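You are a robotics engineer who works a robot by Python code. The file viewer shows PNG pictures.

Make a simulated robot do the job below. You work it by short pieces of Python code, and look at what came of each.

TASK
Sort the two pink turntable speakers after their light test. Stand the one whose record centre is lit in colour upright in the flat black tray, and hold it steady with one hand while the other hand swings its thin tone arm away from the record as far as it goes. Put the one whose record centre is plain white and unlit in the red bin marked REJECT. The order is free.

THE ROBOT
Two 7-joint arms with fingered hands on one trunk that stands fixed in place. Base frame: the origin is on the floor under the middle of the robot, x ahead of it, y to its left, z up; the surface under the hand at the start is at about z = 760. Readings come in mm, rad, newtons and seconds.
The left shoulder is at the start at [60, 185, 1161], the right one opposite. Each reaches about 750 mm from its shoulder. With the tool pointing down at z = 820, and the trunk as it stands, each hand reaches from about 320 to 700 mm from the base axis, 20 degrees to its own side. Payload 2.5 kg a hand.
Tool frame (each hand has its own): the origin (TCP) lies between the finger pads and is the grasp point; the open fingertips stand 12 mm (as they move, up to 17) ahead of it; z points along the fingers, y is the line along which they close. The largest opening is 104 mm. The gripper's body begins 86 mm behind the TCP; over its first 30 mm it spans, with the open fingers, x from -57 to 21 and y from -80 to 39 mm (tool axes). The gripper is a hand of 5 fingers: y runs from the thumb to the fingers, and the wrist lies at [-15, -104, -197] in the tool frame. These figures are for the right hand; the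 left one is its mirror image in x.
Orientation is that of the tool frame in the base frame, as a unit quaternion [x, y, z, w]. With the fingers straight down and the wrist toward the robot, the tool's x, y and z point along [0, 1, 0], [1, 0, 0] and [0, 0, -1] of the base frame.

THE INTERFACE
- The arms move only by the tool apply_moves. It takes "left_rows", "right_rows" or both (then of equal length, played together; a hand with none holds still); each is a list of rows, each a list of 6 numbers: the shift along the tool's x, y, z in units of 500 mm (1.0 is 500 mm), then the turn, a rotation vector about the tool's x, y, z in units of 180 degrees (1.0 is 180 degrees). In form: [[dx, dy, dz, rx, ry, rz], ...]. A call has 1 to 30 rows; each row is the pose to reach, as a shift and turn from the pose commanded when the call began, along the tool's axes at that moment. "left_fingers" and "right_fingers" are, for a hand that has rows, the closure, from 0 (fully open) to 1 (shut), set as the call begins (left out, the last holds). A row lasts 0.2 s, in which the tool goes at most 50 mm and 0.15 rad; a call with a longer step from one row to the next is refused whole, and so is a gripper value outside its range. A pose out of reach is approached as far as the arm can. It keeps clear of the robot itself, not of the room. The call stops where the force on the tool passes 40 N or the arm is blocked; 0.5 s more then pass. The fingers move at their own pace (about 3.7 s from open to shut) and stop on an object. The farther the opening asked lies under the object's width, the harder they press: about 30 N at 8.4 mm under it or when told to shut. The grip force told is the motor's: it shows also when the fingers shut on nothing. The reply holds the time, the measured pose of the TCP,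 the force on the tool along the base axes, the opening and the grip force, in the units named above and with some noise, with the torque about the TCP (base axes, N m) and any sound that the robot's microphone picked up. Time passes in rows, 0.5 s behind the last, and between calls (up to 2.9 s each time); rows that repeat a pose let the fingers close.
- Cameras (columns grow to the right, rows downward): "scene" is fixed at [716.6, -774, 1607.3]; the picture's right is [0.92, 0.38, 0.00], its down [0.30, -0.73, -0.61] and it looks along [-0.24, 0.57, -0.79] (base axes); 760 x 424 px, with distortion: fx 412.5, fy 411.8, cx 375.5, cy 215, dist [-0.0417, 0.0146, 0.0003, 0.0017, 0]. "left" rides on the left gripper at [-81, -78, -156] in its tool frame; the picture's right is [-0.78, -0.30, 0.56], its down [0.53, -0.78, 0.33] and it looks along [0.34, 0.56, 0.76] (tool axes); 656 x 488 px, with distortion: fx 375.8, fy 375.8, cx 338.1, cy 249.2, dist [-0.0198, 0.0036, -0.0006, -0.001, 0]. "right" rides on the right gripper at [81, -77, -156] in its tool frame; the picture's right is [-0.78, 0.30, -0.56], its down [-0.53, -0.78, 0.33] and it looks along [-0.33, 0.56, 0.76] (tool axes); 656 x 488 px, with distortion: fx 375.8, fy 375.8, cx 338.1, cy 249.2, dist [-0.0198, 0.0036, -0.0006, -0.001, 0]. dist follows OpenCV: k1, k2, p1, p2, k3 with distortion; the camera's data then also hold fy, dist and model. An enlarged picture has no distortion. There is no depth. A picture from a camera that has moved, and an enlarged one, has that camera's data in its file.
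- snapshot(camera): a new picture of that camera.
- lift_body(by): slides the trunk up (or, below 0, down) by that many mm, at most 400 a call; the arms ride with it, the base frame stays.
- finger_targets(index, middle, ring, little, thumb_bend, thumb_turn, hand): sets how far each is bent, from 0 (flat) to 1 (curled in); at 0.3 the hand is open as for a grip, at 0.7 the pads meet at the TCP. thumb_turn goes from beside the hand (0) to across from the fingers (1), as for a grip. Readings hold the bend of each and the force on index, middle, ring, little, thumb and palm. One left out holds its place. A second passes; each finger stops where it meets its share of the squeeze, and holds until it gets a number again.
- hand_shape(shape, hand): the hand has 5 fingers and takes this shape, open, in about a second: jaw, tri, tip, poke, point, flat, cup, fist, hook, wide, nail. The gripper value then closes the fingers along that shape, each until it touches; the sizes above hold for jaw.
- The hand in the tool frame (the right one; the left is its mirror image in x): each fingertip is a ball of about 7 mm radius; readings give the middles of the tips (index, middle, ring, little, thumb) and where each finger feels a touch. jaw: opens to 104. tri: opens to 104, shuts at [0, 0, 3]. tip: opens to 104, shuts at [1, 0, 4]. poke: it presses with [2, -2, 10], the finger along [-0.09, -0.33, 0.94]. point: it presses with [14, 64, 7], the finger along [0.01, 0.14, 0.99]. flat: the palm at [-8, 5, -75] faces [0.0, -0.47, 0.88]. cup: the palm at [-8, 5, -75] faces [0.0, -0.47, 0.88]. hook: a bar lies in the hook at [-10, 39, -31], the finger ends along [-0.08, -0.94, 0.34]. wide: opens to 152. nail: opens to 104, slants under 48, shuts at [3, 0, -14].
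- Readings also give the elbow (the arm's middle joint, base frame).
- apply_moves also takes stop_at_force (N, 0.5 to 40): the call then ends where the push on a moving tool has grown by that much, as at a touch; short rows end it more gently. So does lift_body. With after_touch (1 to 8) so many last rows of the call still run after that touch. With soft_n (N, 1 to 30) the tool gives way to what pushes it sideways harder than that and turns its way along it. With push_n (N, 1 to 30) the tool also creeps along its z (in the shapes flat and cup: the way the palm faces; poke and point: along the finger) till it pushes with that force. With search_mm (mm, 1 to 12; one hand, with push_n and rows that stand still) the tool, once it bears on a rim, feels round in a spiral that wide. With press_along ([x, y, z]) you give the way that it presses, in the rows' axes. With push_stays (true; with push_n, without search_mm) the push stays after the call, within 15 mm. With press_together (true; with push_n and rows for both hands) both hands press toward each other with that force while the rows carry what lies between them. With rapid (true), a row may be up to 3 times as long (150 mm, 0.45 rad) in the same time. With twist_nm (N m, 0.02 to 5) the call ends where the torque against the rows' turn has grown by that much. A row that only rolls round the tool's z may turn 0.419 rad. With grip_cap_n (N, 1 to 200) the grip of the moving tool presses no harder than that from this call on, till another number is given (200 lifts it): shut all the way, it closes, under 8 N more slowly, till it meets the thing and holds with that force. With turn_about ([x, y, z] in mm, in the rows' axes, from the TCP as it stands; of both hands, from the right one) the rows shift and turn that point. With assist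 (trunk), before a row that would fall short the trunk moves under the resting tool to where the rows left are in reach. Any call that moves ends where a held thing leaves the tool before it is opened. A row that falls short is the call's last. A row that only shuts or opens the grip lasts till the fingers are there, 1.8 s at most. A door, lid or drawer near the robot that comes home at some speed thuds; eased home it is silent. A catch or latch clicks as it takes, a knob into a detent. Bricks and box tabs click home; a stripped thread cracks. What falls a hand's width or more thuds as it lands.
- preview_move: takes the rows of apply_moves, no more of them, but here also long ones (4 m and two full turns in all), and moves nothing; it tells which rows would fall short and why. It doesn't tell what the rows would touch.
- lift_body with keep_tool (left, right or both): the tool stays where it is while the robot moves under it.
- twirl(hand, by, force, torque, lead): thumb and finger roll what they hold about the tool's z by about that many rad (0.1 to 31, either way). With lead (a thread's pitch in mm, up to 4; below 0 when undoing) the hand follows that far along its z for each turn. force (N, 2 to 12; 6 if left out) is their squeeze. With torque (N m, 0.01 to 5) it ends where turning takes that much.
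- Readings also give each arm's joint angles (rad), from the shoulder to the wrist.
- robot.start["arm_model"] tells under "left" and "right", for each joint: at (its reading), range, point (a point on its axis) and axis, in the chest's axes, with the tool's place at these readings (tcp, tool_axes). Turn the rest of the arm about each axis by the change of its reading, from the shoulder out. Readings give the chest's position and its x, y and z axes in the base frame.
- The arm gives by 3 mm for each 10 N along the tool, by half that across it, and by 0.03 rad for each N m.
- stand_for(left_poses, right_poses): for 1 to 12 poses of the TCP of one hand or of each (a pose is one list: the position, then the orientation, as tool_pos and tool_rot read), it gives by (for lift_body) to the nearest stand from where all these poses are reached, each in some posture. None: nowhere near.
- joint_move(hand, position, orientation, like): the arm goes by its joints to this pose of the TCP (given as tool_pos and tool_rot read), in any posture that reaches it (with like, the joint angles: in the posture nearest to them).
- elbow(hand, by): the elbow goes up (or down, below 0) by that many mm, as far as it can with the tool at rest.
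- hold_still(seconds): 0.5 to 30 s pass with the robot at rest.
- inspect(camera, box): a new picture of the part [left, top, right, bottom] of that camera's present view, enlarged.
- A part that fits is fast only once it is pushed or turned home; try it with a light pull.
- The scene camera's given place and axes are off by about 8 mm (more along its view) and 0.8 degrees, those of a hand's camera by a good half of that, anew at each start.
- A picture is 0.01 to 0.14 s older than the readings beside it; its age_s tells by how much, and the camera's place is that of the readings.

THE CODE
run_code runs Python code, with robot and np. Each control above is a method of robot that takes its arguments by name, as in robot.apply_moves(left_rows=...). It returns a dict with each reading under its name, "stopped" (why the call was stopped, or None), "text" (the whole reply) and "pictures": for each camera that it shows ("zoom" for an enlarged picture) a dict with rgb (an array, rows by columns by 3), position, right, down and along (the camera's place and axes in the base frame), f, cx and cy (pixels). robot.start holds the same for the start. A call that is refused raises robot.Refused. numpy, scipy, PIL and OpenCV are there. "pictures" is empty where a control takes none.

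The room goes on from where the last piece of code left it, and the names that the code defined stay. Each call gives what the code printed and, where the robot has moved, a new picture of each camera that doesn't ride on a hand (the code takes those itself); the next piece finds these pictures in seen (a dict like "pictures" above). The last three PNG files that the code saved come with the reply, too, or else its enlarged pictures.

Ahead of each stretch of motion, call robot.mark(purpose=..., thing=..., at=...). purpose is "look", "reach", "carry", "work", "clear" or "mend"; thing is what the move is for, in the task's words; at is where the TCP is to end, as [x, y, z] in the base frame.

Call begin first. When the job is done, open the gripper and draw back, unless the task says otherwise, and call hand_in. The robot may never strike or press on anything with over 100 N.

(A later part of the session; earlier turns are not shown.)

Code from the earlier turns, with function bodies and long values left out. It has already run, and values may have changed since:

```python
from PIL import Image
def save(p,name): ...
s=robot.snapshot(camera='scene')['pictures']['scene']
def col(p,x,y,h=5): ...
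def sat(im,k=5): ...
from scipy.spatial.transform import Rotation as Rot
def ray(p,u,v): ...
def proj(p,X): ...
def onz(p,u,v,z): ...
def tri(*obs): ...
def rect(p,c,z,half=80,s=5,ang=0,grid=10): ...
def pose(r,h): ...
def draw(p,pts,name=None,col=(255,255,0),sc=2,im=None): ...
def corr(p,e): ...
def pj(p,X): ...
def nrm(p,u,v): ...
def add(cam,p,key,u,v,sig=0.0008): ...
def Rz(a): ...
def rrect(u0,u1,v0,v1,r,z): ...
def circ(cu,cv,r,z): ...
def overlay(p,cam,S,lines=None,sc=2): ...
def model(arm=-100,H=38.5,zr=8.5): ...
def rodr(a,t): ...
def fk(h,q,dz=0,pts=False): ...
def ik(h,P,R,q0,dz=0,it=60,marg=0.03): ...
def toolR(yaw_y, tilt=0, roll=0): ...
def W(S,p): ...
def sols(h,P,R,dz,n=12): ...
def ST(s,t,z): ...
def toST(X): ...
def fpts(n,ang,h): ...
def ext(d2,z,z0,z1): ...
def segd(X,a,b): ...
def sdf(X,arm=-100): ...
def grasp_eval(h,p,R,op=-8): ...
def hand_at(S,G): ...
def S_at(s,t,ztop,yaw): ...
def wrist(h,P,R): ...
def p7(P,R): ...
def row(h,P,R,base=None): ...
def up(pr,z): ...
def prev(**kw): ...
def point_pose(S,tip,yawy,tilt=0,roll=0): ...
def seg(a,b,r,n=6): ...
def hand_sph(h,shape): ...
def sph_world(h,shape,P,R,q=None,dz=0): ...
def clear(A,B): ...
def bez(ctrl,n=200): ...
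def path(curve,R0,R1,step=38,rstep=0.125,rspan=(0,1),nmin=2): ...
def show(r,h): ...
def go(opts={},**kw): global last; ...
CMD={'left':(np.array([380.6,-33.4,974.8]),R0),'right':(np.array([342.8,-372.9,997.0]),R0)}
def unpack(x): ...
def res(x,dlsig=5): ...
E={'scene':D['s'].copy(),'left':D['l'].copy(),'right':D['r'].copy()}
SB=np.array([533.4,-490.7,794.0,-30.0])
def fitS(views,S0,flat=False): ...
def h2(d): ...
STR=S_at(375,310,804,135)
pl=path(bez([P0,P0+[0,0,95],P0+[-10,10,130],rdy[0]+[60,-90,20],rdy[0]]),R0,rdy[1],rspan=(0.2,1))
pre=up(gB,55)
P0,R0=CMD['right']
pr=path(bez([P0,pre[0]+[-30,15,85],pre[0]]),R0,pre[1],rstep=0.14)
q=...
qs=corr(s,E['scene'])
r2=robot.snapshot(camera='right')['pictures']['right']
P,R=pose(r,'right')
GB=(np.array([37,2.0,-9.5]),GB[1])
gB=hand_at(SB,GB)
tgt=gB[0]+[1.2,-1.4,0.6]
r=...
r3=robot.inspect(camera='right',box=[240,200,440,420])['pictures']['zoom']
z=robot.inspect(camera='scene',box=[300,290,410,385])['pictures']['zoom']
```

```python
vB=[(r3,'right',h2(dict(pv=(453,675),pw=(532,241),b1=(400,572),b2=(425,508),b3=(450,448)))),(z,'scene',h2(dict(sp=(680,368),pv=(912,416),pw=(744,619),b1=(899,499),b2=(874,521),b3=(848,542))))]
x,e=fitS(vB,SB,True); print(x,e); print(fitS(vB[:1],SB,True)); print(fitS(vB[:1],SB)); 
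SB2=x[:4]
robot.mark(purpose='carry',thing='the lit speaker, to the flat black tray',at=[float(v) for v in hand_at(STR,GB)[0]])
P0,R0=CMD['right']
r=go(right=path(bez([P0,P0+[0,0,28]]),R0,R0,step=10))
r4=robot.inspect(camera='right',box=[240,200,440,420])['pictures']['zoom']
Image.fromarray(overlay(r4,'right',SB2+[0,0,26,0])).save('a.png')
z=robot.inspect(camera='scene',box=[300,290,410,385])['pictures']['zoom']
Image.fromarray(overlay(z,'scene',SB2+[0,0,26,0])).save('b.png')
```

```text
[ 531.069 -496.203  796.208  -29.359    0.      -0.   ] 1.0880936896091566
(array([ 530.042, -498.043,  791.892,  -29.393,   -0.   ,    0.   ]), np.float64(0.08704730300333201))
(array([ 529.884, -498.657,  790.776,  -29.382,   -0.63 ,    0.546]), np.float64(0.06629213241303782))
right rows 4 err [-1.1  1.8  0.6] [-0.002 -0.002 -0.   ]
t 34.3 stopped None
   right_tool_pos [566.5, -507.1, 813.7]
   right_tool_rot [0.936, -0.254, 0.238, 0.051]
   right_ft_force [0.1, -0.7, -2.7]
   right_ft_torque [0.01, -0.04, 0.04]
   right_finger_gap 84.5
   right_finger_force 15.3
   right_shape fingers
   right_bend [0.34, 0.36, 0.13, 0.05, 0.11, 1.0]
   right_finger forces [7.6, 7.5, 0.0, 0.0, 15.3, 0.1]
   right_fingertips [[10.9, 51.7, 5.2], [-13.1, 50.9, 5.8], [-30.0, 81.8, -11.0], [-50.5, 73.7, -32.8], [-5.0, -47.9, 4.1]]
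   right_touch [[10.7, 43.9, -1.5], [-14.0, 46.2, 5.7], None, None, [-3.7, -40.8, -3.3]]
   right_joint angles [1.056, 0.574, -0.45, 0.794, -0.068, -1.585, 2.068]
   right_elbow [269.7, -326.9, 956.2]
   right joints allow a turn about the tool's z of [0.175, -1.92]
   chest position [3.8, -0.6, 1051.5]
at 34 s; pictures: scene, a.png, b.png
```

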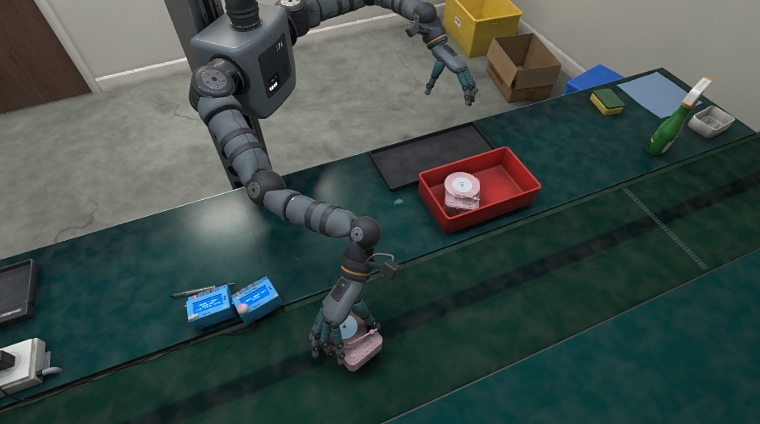

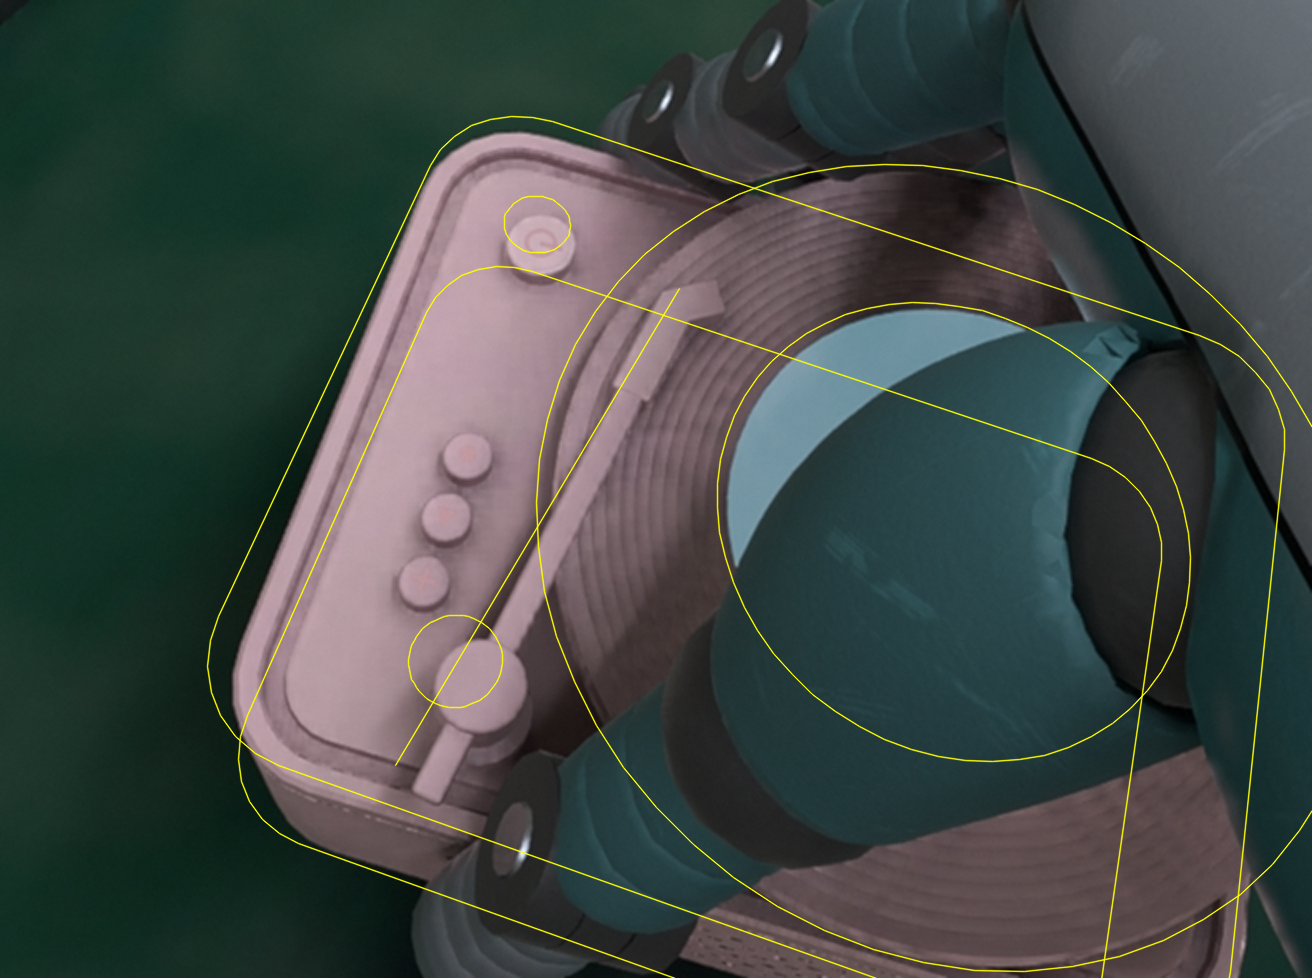

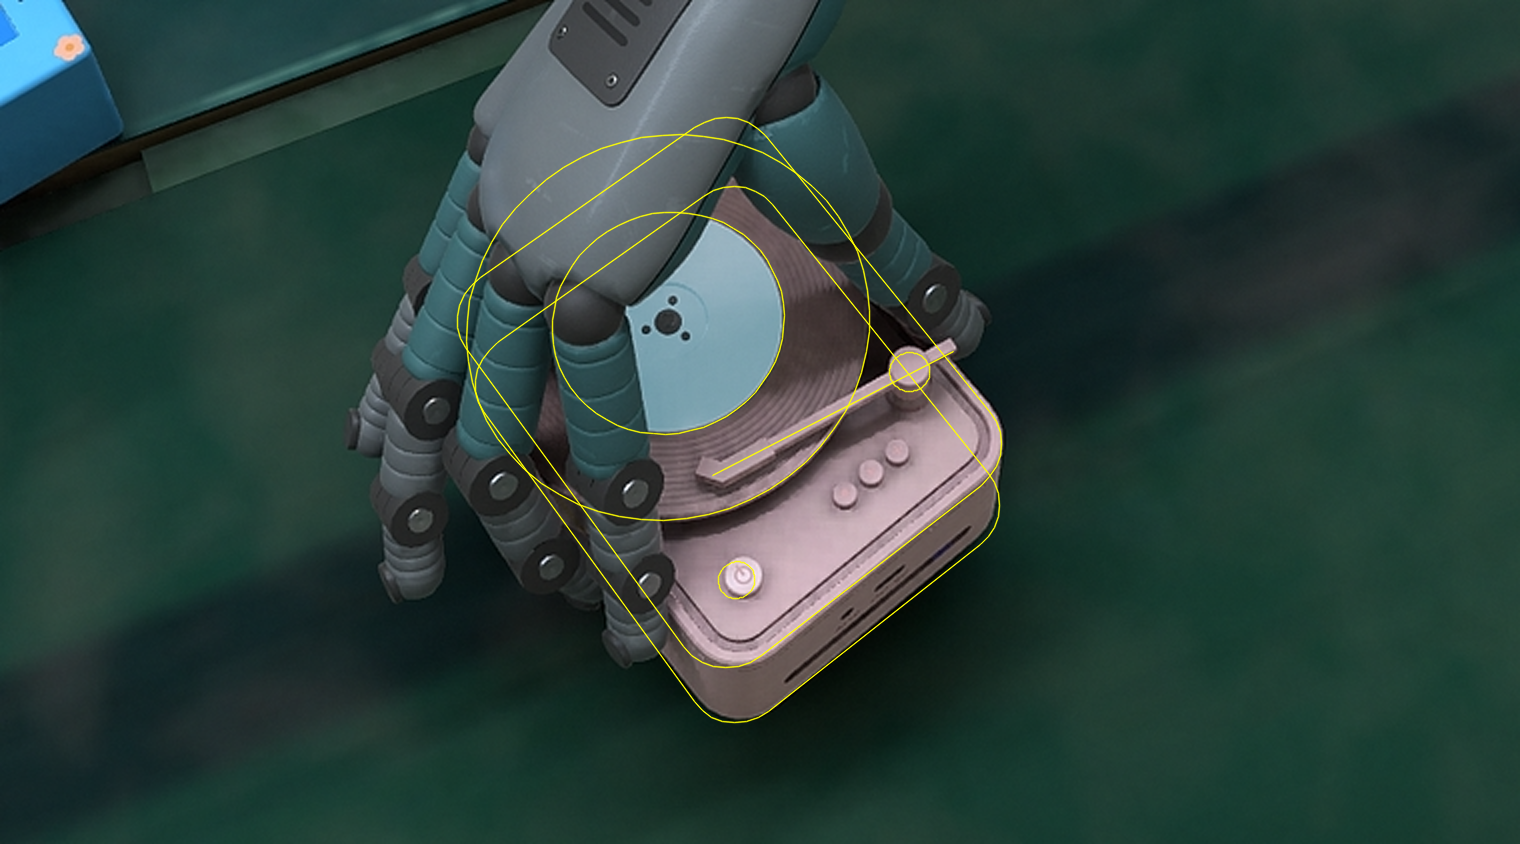

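```python
vB=[(r4,'right',h2(dict(pv=(481,686),pw=(540,242),b1=(423,582),b2=(446,517),b3=(467,456)))),(z,'scene',h2(dict(sp=(668,321),pv=(908,366),pw=(742,575),b1=(896,450),b2=(870,472),b3=(845,494))))]
print(fitS(vB,SB2+[0,0,26,0])); x,e=fitS(vB[:1],SB2+[0,0,26,0]); print(x,e); print(fitS(vB[1:],SB2+[0,0,26,0]))
P,R=pose(last,'right')
Sx=np.array([529.8,-496.5,820.3,-27.8])
GB2=(Rz(Sx[3]).T@(P-Sx[:3]),Rz(Sx[3]).T@R); print(GB2[0])
STR=S_at(375,307,804,135); trB=hand_at(STR,GB2); ab=up(trB,40)
P0,R0=CMD['right']
pr=path(bez([P0,P0+[-5,15,95],[525,-230,890],ab[0]+[-25,-70,70],ab[0]]),R0,ab[1],step=32,rstep=0.125,rspan=(0.04,0.97))
print(len(pr),prev(right=pr+[trB])['text'])
q=last['right_joint angles']; Ls=sph_world('left','jaw',*CMD['left'],last['left_joint angles'],-110)
pts=np.vstack(model()[:3])
def boxd(X,lo,hi): X=toST(X); return np.linalg.norm(np.maximum(np.maximum(lo-X,X-hi),0),axis=1)
BIN=(np.array([340,406,760]),np.array([615,573,834])); TRAY=(np.array([274,229,760]),np.array([625,391,782]))
for p in pr:
    q,e=ik('right',*p,q,-110); X=sph_world('right','jaw',*p,q,-110); Y=p[0]+(pts-GB2[0])@GB2[1]@p[1].T
    print(p[0].round(),q.round(2),round(e,3),'elbow',fk('right',q,-110,True)[2][3].round(),'bin',boxd(Y,*BIN).min().round(),(boxd(X[:,:3],*BIN)-X[:,3]).min().round(),'tray',boxd(Y,*TRAY).min().round(),'left',clear(X,Ls).min().round())
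```

```text
(array([ 529.643, -495.56 ,  819.234,  -27.654,   -0.99 ,   -0.369]), np.float64(0.8364239846497938))
[ 528.42  -497.693  818.545  -26.872   -1.562    2.699] 0.05398264037299507
(array([ 528.312, -492.351,  811.2  ,  -27.623,    0.547,    0.638]), np.float64(0.26446807835550057))
[37.408  7.74  -6.6  ]
28 every row is in reach
right fingertips at the last pose, as now bent (base frame): [[492.0, 105.0, 796.0], [506.0, 89.0, 784.0], [545.0, 94.0, 790.0], [558.0, 67.0, 799.0], [430.0, 27.0, 792.0]]
[ 567. -506.  824.] [ 1.1   0.56 -0.46  0.75 -0.08 -1.58  2.05] 0.0 elbow [ 276. -320.  961.] bin 301.0 236.0 tray 362.0 left 452.0
[ 565. -499.  835.] [ 1.05  0.6  -0.44  0.9  -0.04 -1.63  1.99] 0.0 elbow [ 265. -331.  953.] bin 300.0 245.0 tray 358.0 left 459.0
[ 563. -488.  846.] [ 0.99  0.65 -0.43  1.06  0.01 -1.66  1.92] 0.0 elbow [ 254. -340.  946.] bin 296.0 254.0 tray 351.0 left 461.0
[ 561. -473.  855.] [ 0.94  0.68 -0.41  1.2   0.06 -1.69  1.87] 0.0 elbow [ 243. -349.  940.] bin 281.0 257.0 tray 342.0 left 457.0
[ 557. -455.  863.] [ 0.89  0.72 -0.39  1.33  0.11 -1.71  1.81] 0.0 elbow [ 233. -356.  935.] bin 262.0 242.0 tray 331.0 left 446.0
[ 553. -435.  870.] [ 0.85  0.74 -0.37  1.45  0.16 -1.73  1.76] 0.0 elbow [ 224. -362.  930.] bin 242.0 227.0 tray 318.0 left 434.0
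[ 549. -413.  875.] [ 0.81  0.77 -0.36  1.56  0.22 -1.73  1.72] 0.0 elbow [ 216. -366.  927.] bin 221.0 212.0 tray 304.0 left 423.0
[ 544. -390.  879.] [ 0.77  0.78 -0.34  1.66  0.28 -1.73  1.67] 0.0 elbow [ 209. -370.  924.] bin 201.0 199.0 tray 287.0 left 412.0
[ 539. -365.  883.] [ 0.74  0.8  -0.33  1.74  0.34 -1.73  1.63] 0.0 elbow [ 204. -373.  921.] bin 182.0 188.0 tray 261.0 left 401.0
[ 534. -340.  886.] [ 0.71  0.81 -0.32  1.82  0.4  -1.72  1.58] 0.0 elbow [ 199. -375.  919.] bin 165.0 180.0 tray 235.0 left 391.0
[ 528. -314.  888.] [ 0.7   0.81 -0.31  1.89  0.46 -1.7   1.53] 0.0 elbow [ 196. -375.  917.] bin 151.0 173.0 tray 208.0 left 370.0
[ 522. -287.  889.] [ 0.68  0.81 -0.31  1.94  0.51 -1.68  1.48] 0.0 elbow [ 195. -375.  915.] bin 139.0 165.0 tray 182.0 left 347.0
[ 516. -260.  890.] [ 0.68  0.8  -0.32  1.99  0.57 -1.66  1.43] 0.0 elbow [ 195. -374.  913.] bin 127.0 158.0 tray 157.0 left 325.0
[ 510. -232.  891.] [ 0.68  0.79 -0.33  2.02  0.62 -1.64  1.37] 0.0 elbow [ 197. -371.  911.] bin 109.0 136.0 tray 133.0 left 304.0
[ 504. -205.  891.] [ 0.68  0.77 -0.35  2.04  0.68 -1.62  1.31] 0.0 elbow [ 200. -367.  909.] bin 91.0 116.0 tray 112.0 left 284.0
[ 498. -178.  890.] [ 0.7   0.74 -0.37  2.05  0.72 -1.59  1.24] 0.0 elbow [ 204. -362.  907.] bin 73.0 98.0 tray 94.0 left 265.0
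[ 492. -151.  889.] [ 0.71  0.71 -0.4   2.06  0.77 -1.57  1.18] 0.0 elbow [ 210. -355.  905.] bin 57.0 80.0 tray 81.0 left 248.0
[ 486. -125.  888.] [ 0.73  0.68 -0.43  2.05  0.82 -1.54  1.1 ] 0.0 elbow [ 217. -347.  903.] bin 42.0 65.0 tray 74.0 left 231.0
[480. -99. 886.] [ 0.75  0.64 -0.47  2.03  0.86 -1.52  1.03] 0.0 elbow [ 224. -338.  902.] bin 28.0 51.0 tray 72.0 left 216.0
[475. -75. 883.] [ 0.78  0.6  -0.5   1.99  0.9  -1.5   0.95] 0.0 elbow [ 232. -328.  901.] bin 19.0 37.0 tray 69.0 left 201.0
[470. -51. 880.] [ 0.8   0.55 -0.54  1.95  0.94 -1.48  0.87] 0.0 elbow [ 240. -317.  900.] bin 32.0 27.0 tray 66.0 left 188.0
[466. -29. 876.] [ 0.82  0.51 -0.58  1.9   0.98 -1.45  0.78] 0.0 elbow [ 248. -306.  900.] bin 23.0 21.0 tray 62.0 left 175.0
[463.  -9. 871.] [ 0.85  0.46 -0.61  1.84  1.02 -1.43  0.69] 0.0 elbow [ 255. -293.  900.] bin 5.0 26.0 tray 57.0 left 161.0
[461.  10. 866.] [ 0.87  0.41 -0.64  1.77  1.07 -1.41  0.59] 0.0 elbow [ 263. -281.  901.] bin 4.0 30.0 tray 52.0 left 144.0
[461.  27. 859.] [ 0.89  0.36 -0.67  1.69  1.11 -1.4   0.48] 0.0 elbow [ 269. -268.  902.] bin 18.0 40.0 tray 45.0 left 131.0
[461.  41. 852.] [ 0.91  0.31 -0.69  1.6   1.15 -1.39  0.37] 0.0 elbow [ 275. -256.  905.] bin 30.0 48.0 tray 38.0 left 117.0
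[462.  52. 845.] [ 0.94  0.27 -0.71  1.5   1.19 -1.38  0.26] 0.0 elbow [ 281. -243.  908.] bin 40.0 51.0 tray 31.0 left 104.0
[465.  60. 837.] [ 0.94  0.24 -0.73  1.46  1.19 -1.36  0.23] 0.0 elbow [ 282. -236.  907.] bin 41.0 48.0 tray 24.0 left 99.0
at 34 s; pictures: scene
```

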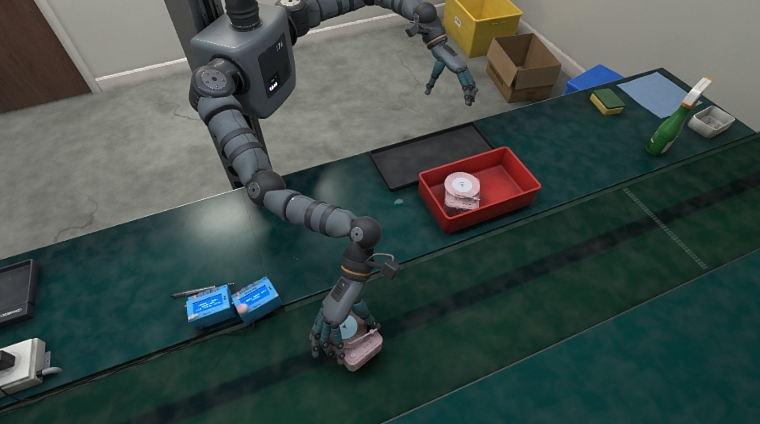

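```python
ab=up(trB,45)
pr=path(bez([P0,P0+[-5,15,95],[515,-230,900],ab[0]+[-35,-15,115],ab[0]]),R0,ab[1],step=32,rstep=0.125,rspan=(0.03,0.95))
pv=prev(right=pr+[trB]); print(len(pr),pv['text'])
q=last['right_joint angles']; cl=[]
for p in pr:
    q,e=ik('right',*p,q,-110); X=sph_world('right','jaw',*p,q,-110); Y=p[0]+(pts-GB2[0])@GB2[1]@p[1].T
    cl.append([boxd(Y,*BIN).min(),(boxd(X[:,:3],*BIN)-X[:,3]).min(),boxd(Y,*TRAY).min(),clear(X,Ls).min(),p[0][2]])
print(np.array(cl).round().T)
if np.array(cl)[:,:4].min()>=25 and len(pr)<=30 and 'every row' in pv['text']:
    r=go(right=pr)
    r5=robot.snapshot(camera='right')['pictures']['right']; Image.fromarray(overlay(r5,'right',STR+[0,0,45,0])).save('a.png')
    l6=robot.snapshot(camera='left')['pictures']['left']; Image.fromarray(overlay(l6,'left',STR+[0,0,45,0])).save('b.png')
    z=robot.inspect(camera='scene',box=[350,90,490,210])['pictures']['zoom']; Image.fromarray(overlay(z,'scene',STR+[0,0,45,0])).save('c.png')
```

```text
28 every row is in reach
right fingertips at the last pose, as now bent (base frame): [[492.0, 105.0, 796.0], [506.0, 89.0, 784.0], [545.0, 94.0, 790.0], [558.0, 67.0, 799.0], [430.0, 27.0, 792.0]]
[[302. 301. 296. 279. 260. 240. 220. 200. 182. 166. 153. 142. 128. 110.  94.  79.  65.  55.  47.  47.  51.  37.  30.  29.  34.  41.  45.  44.]
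 [237. 248. 258. 256. 242. 227. 213. 201. 192. 185. 178. 172. 159. 139. 121. 105.  91.  78.  67.  58.  51.  51.  55.  57.  62.  64.  61.  52.]
 [362. 359. 352. 343. 331. 319. 305. 284. 258. 232. 206. 182. 158. 137. 120. 107.  99.  98.  97.  95.  92.  88.  82.  74.  64.  52.  39.  28.]
 [454. 462. 463. 458. 447. 435. 424. 413. 403. 390. 366. 343. 321. 300. 280. 261. 243. 225. 209. 193. 178. 164. 143. 126. 113. 102.  96.  97.]
 [824. 836. 847. 857. 866. 873. 880. 885. 890. 895. 899. 902. 905. 907. 909. 911. 911. 912. 911. 909. 906. 902. 896. 888. 878. 866. 853. 842.]]
right rows 28 err [-3.4  0.8  1. ] [ 0.003  0.002 -0.   ]
t 40.4 stopped None
   right_tool_pos [461.2, 61.1, 843.4]
   right_tool_rot [0.391, 0.887, 0.087, -0.229]
   right_ft_force [-0.2, -0.7, -1.6]
   right_ft_torque [0.04, 0.06, -0.02]
   right_finger_gap 84.2
   right_finger_force 14.8
   right_shape fingers
   right_bend [0.34, 0.36, 0.13, 0.05, 0.32, 1.0]
   right_finger forces [7.5, 7.3, 0.1, 0.0, 15.2, 0.1]
   right_fingertips [[10.9, 51.7, 5.2], [-13.1, 50.9, 5.8], [-30.0, 81.8, -11.0], [-50.5, 73.7, -32.8], [-5.5, -47.3, 3.7]]
   right_touch [[10.0, 44.5, -0.7], [-14.0, 46.6, 6.3], None, None, [-4.5, -40.8, -3.4]]
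   right_joint angles [0.941, 0.255, -0.73, 1.508, 1.192, -1.37, 0.271]
   right_elbow [281.6, -239.8, 907.4]
   right joints allow a turn about the tool's z of [2.094, -1.047]
   chest position [4.7, 1.2, 1051.9]
at 40 s; pictures: scene, a.png, b.png, c.png
```

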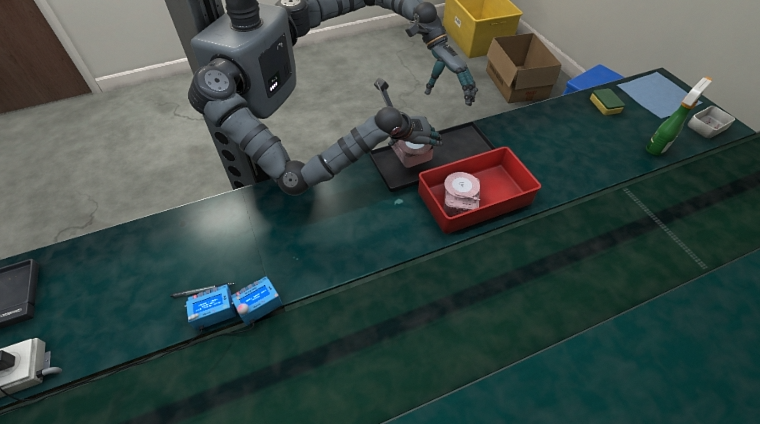

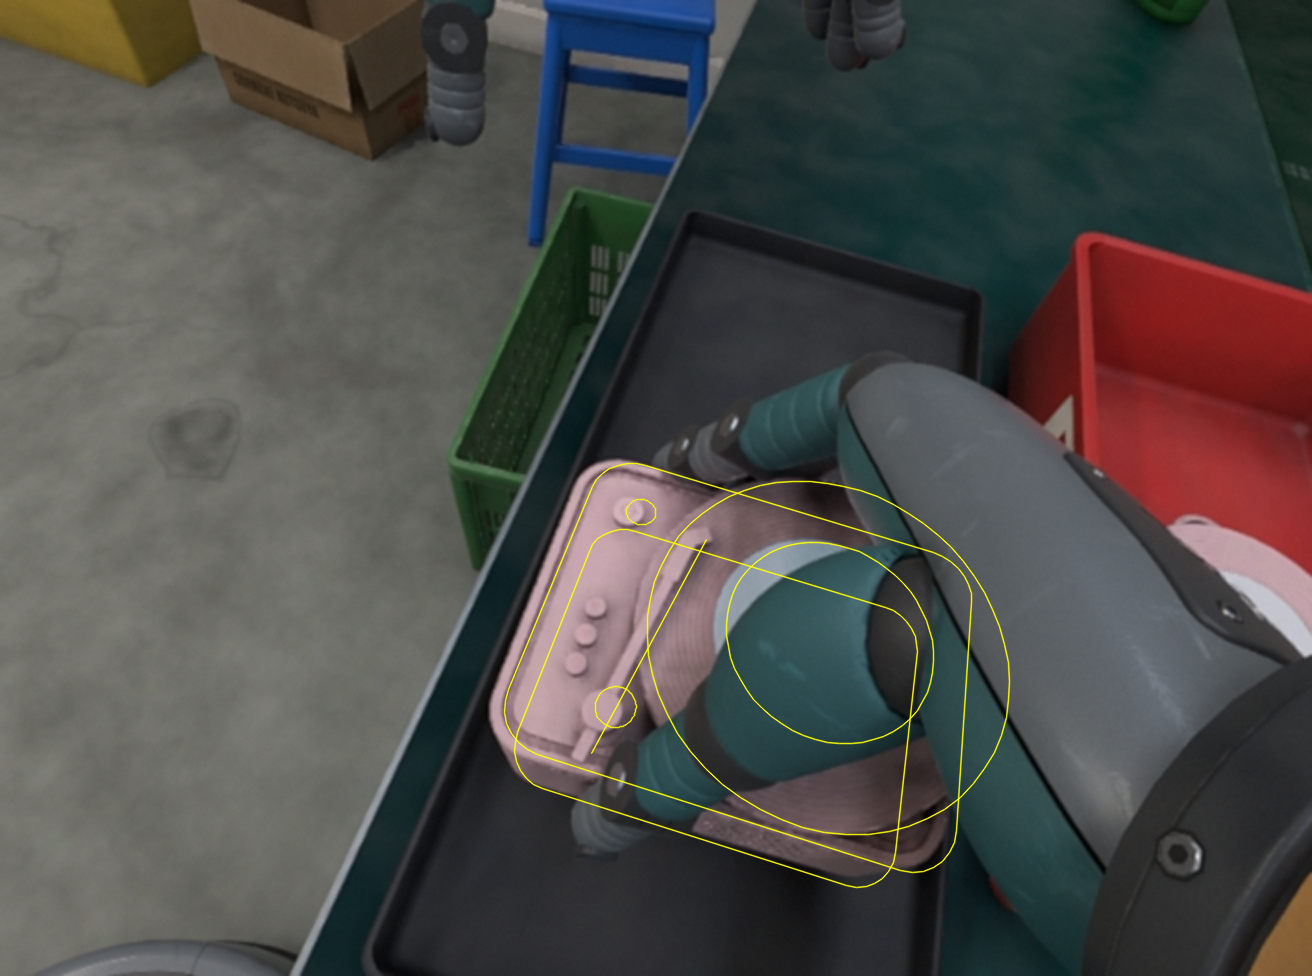

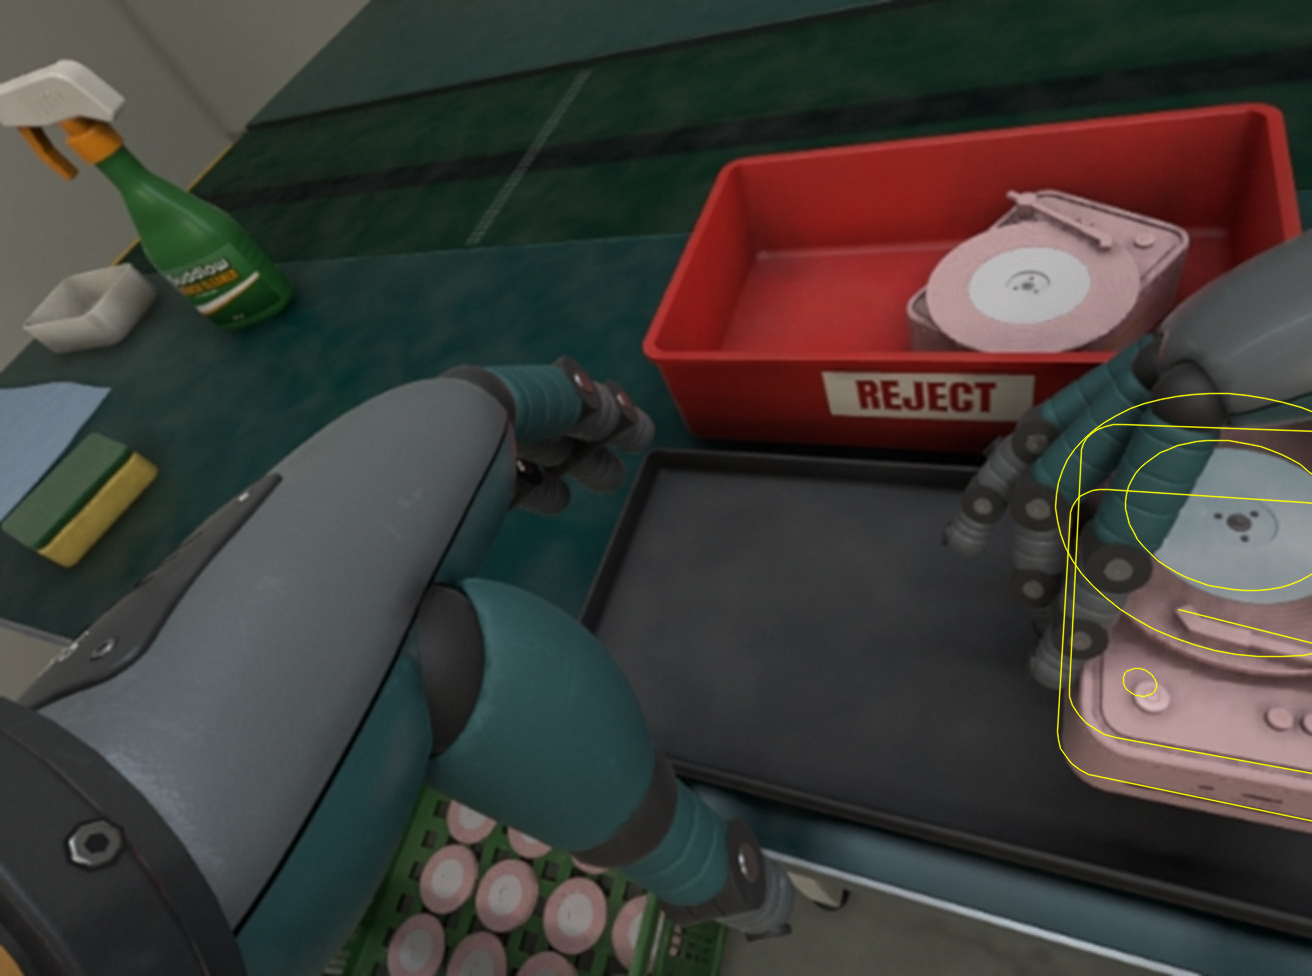

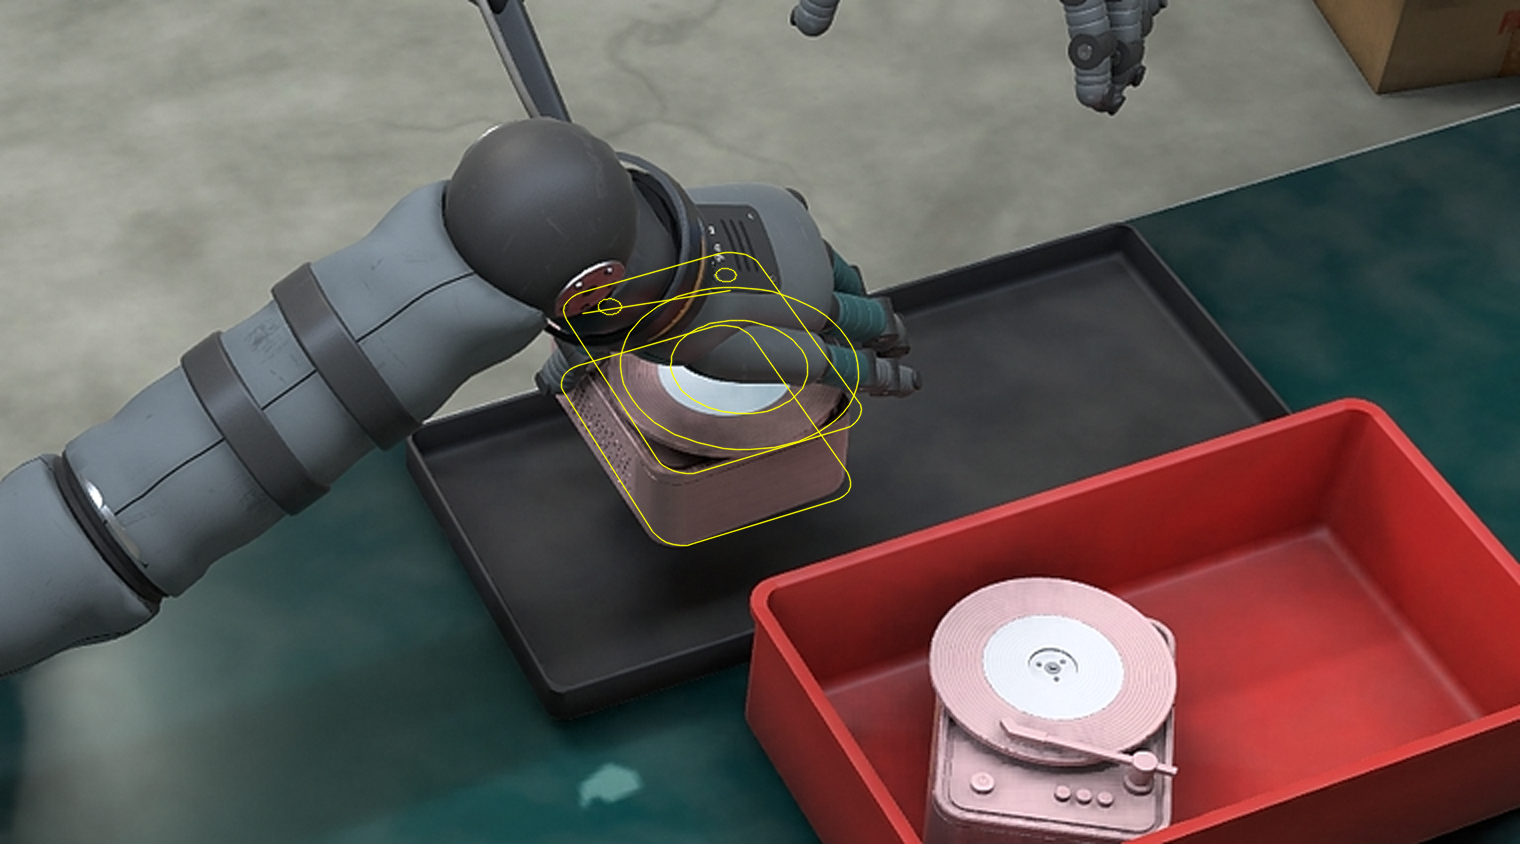

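```python
trB=(trB[0]+ST(2,5,0),trB[1]); P0,R0=CMD['right']
r=go(right=path(bez([P0,trB[0]+[0,0,10]]),R0,R0,step=14))
if r['stopped'] is None:
    r=go(right=[up(trB,h) for h in (7,4,2,0,-1.5,-3,-4.5,-6,-7.5)],opts=dict(stop_at_force=5))
r6=robot.inspect(camera='right',box=[240,200,440,420])['pictures']['zoom']
Image.fromarray(overlay(r6,'right',STR)).save('a.png')
l6=robot.inspect(camera='left',box=[480,250,656,460])['pictures']['zoom']; Image.fromarray(overlay(l6,'left',STR)).save('b.png')
z=robot.inspect(camera='scene',box=[380,125,450,190])['pictures']['zoom']; Image.fromarray(overlay(z,'scene',STR)).save('c.png')
```

```text
right rows 4 err [-0.4 -0.  -1.5] [ 0.003  0.002 -0.   ]
t 42.2 stopped None
   right_tool_pos [469.1, 58.2, 805.9]
   right_tool_rot [0.391, 0.887, 0.087, -0.229]
   right_ft_force [0.5, 1.0, -2.5]
   right_ft_torque [0.04, 0.05, -0.02]
   right_finger_gap 84.2
   right_finger_force 15.0
   right_shape fingers
   right_bend [0.34, 0.36, 0.13, 0.05, 0.32, 1.0]
   right_finger forces [7.5, 7.7, 0.0, 0.1, 15.2, 0.1]
   right_fingertips [[10.9, 51.7, 5.2], [-13.1, 50.9, 5.8], [-30.0, 81.8, -11.0], [-50.5, 73.7, -32.8], [-5.5, -47.3, 3.7]]
   right_touch [[9.7, 43.8, -1.3], [-13.7, 46.2, 6.1], None, None, [-4.7, -41.4, -2.5]]
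   right_joint angles [0.883, 0.251, -0.744, 1.438, 1.176, -1.3, 0.182]
   right_elbow [275.3, -239.0, 892.4]
   right joints allow a turn about the tool's z of [2.094, -1.047]
   chest position [4.7, 1.3, 1051.9]
right rows 9 err [ 0.7  1.2 12.6] [ 0.001  0.005 -0.004]
t 43.8 stopped stopped in row 5 (right hand): the force on the tool changed by as much as was asked; the commanded pose now lies on the row's line, as far along as the tool got
   right_tool_pos [470.2, 59.4, 802.5]
   right_tool_rot [0.393, 0.886, 0.086, -0.23]
   right_ft_force [0.4, 0.5, -0.2]
   right_ft_torque [0.01, 0.09, 0.0]
   right_finger_gap 84.4
   right_finger_force 15.1
   right_shape fingers
   right_bend [0.34, 0.36, 0.13, 0.05, 0.11, 1.0]
   right_finger forces [7.7, 7.3, 0.1, 0.1, 15.3, 0.0]
   right_fingertips [[10.9, 51.7, 5.2], [-13.1, 50.9, 5.8], [-30.0, 81.8, -11.0], [-50.5, 73.7, -32.8], [-3.8, -47.2, 4.4]]
   right_touch [[9.7, 43.5, -1.8], [-14.5, 46.4, 6.4], None, None, [-4.2, -40.2, -2.9]]
   right_joint angles [0.878, 0.251, -0.745, 1.431, 1.175, -1.293, 0.173]
   right_elbow [271.0, -240.2, 891.3]
   right joints allow a turn about the tool's z of [2.094, -1.047]
   chest position [4.6, 1.2, 1051.8]
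at 44 s; pictures: scene, a.png, b.png, c.png
```

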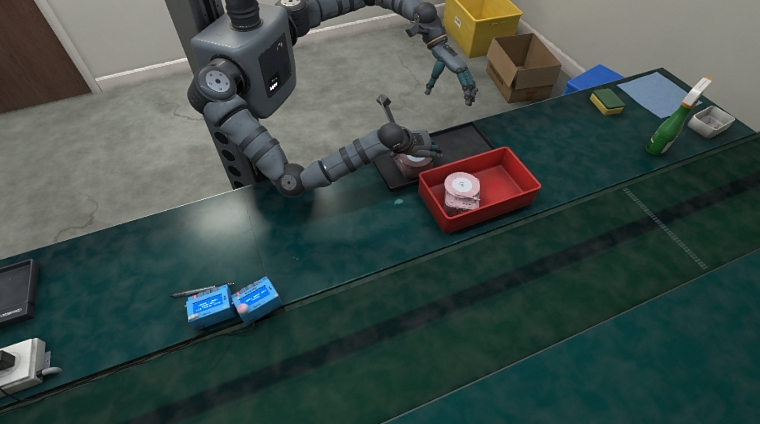

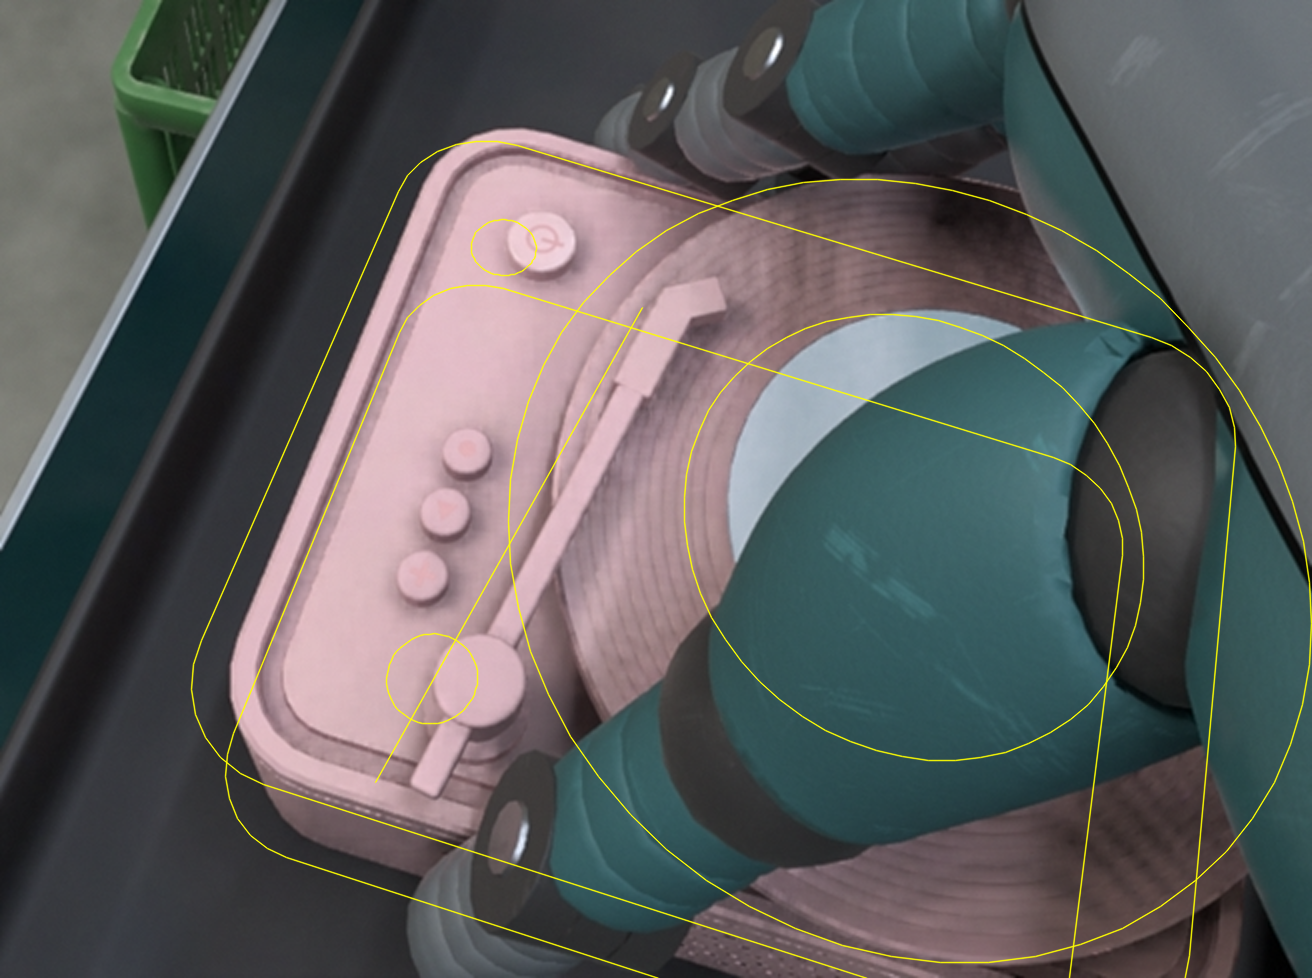

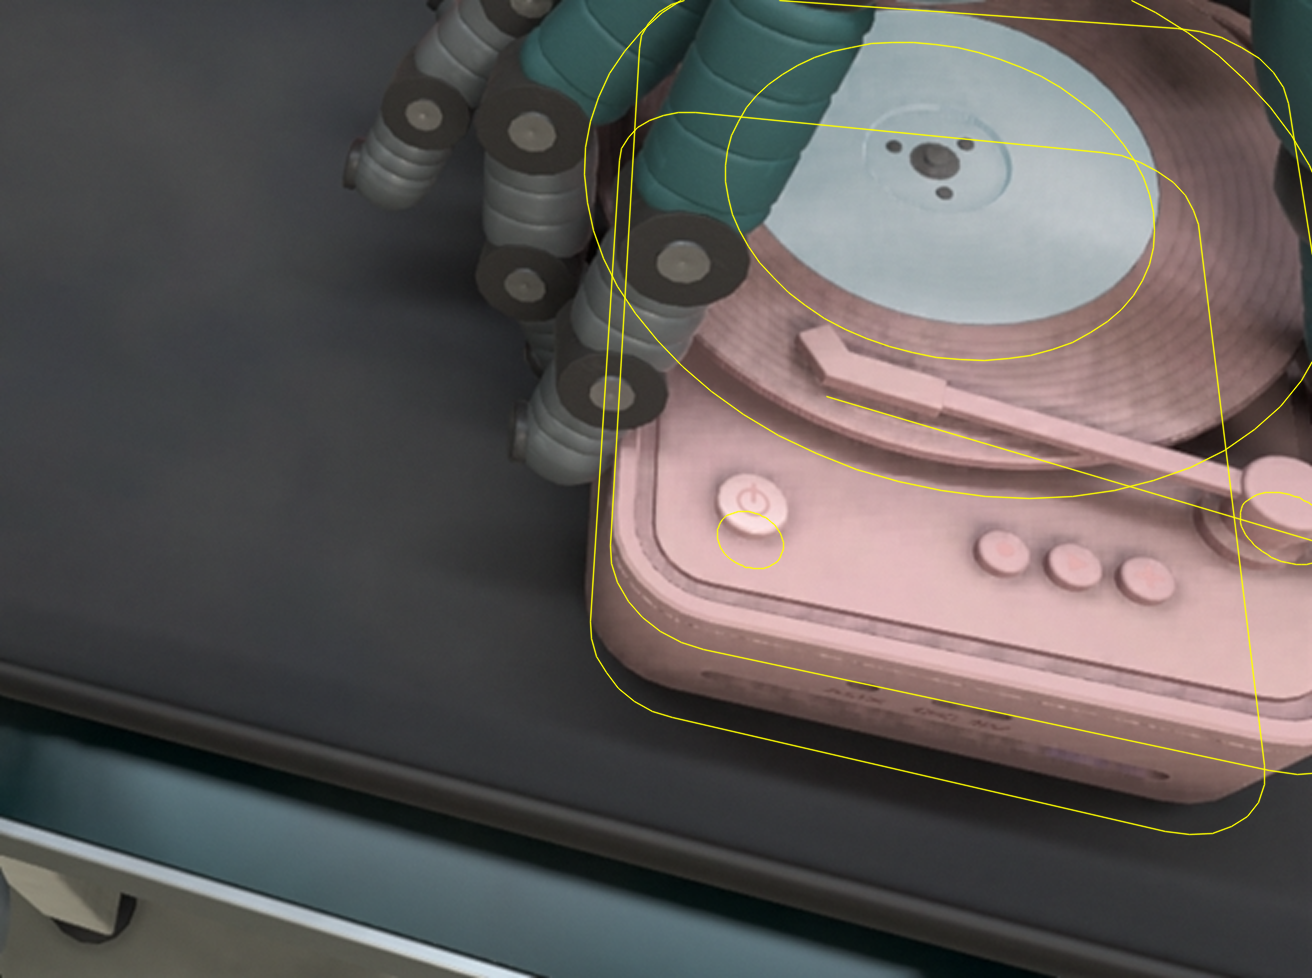

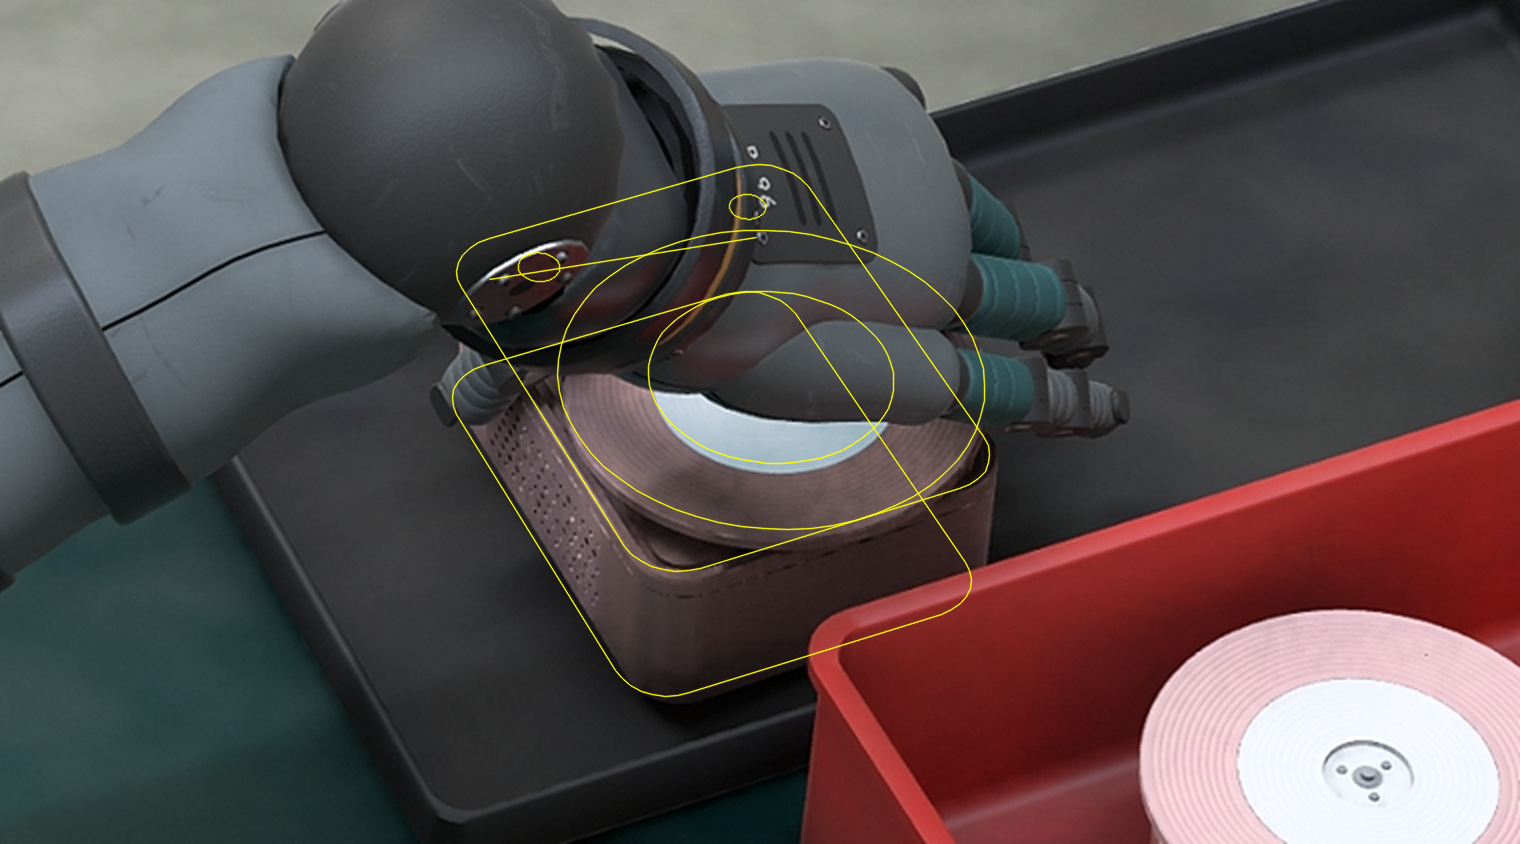

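```python
vB=[(r6,'right',h2(dict(pv=(480,680),pw=(542,240),b1=(422,575),b2=(445,511),b3=(467,451)))),(l6,'left',h2(dict(sp=(935,155),pv=(1286,493),pw=(753,501),b1=(1147,579),b2=(1074,565),b3=(1003,552))))]
for v in (vB,vB[:1],vB[1:]):
    x,e=fitS(v,STR); Rr=Rot.from_rotvec(np.radians([x[4],x[5],0])).as_matrix()@Rz(x[3]); print(x,round(e,2),'slope along u, v (deg)',np.degrees(Rr[2,:2]))
print(fitS(vB,STR,True))
x,e=fitS(vB,STR); SF=(x[:3],Rot.from_rotvec(np.radians([x[4],x[5],0])).as_matrix()@Rz(x[3]))
Image.fromarray(overlay(z,'scene',SF)).save('c.png')
print(np.array([SF[0]+SF[1]@[u,v,-38.5] for u in (-30,62) for v in (-30,38)]))
```

```text
[499.69   36.44  807.312 134.894   0.597  -1.326] 0.76 slope along u, v (deg) [-0.513 -1.36 ]
[501.321  38.144 803.064 135.214   2.137  -1.89 ] 0.06 slope along u, v (deg) [ 0.164 -2.847]
[499.689  36.623 807.523 135.217   0.922  -2.329] 0.46 slope along u, v (deg) [-1.003 -2.294]
(array([499.439,  36.144, 806.635, 134.559,   0.   ,  -0.   ]), np.float64(0.9153078489381952))
[[542.995  36.757 769.805]
 [494.842 -11.229 768.191]
 [478.072 101.935 768.982]
 [429.918  53.95  767.367]]
at 44 s; pictures: c.png
```

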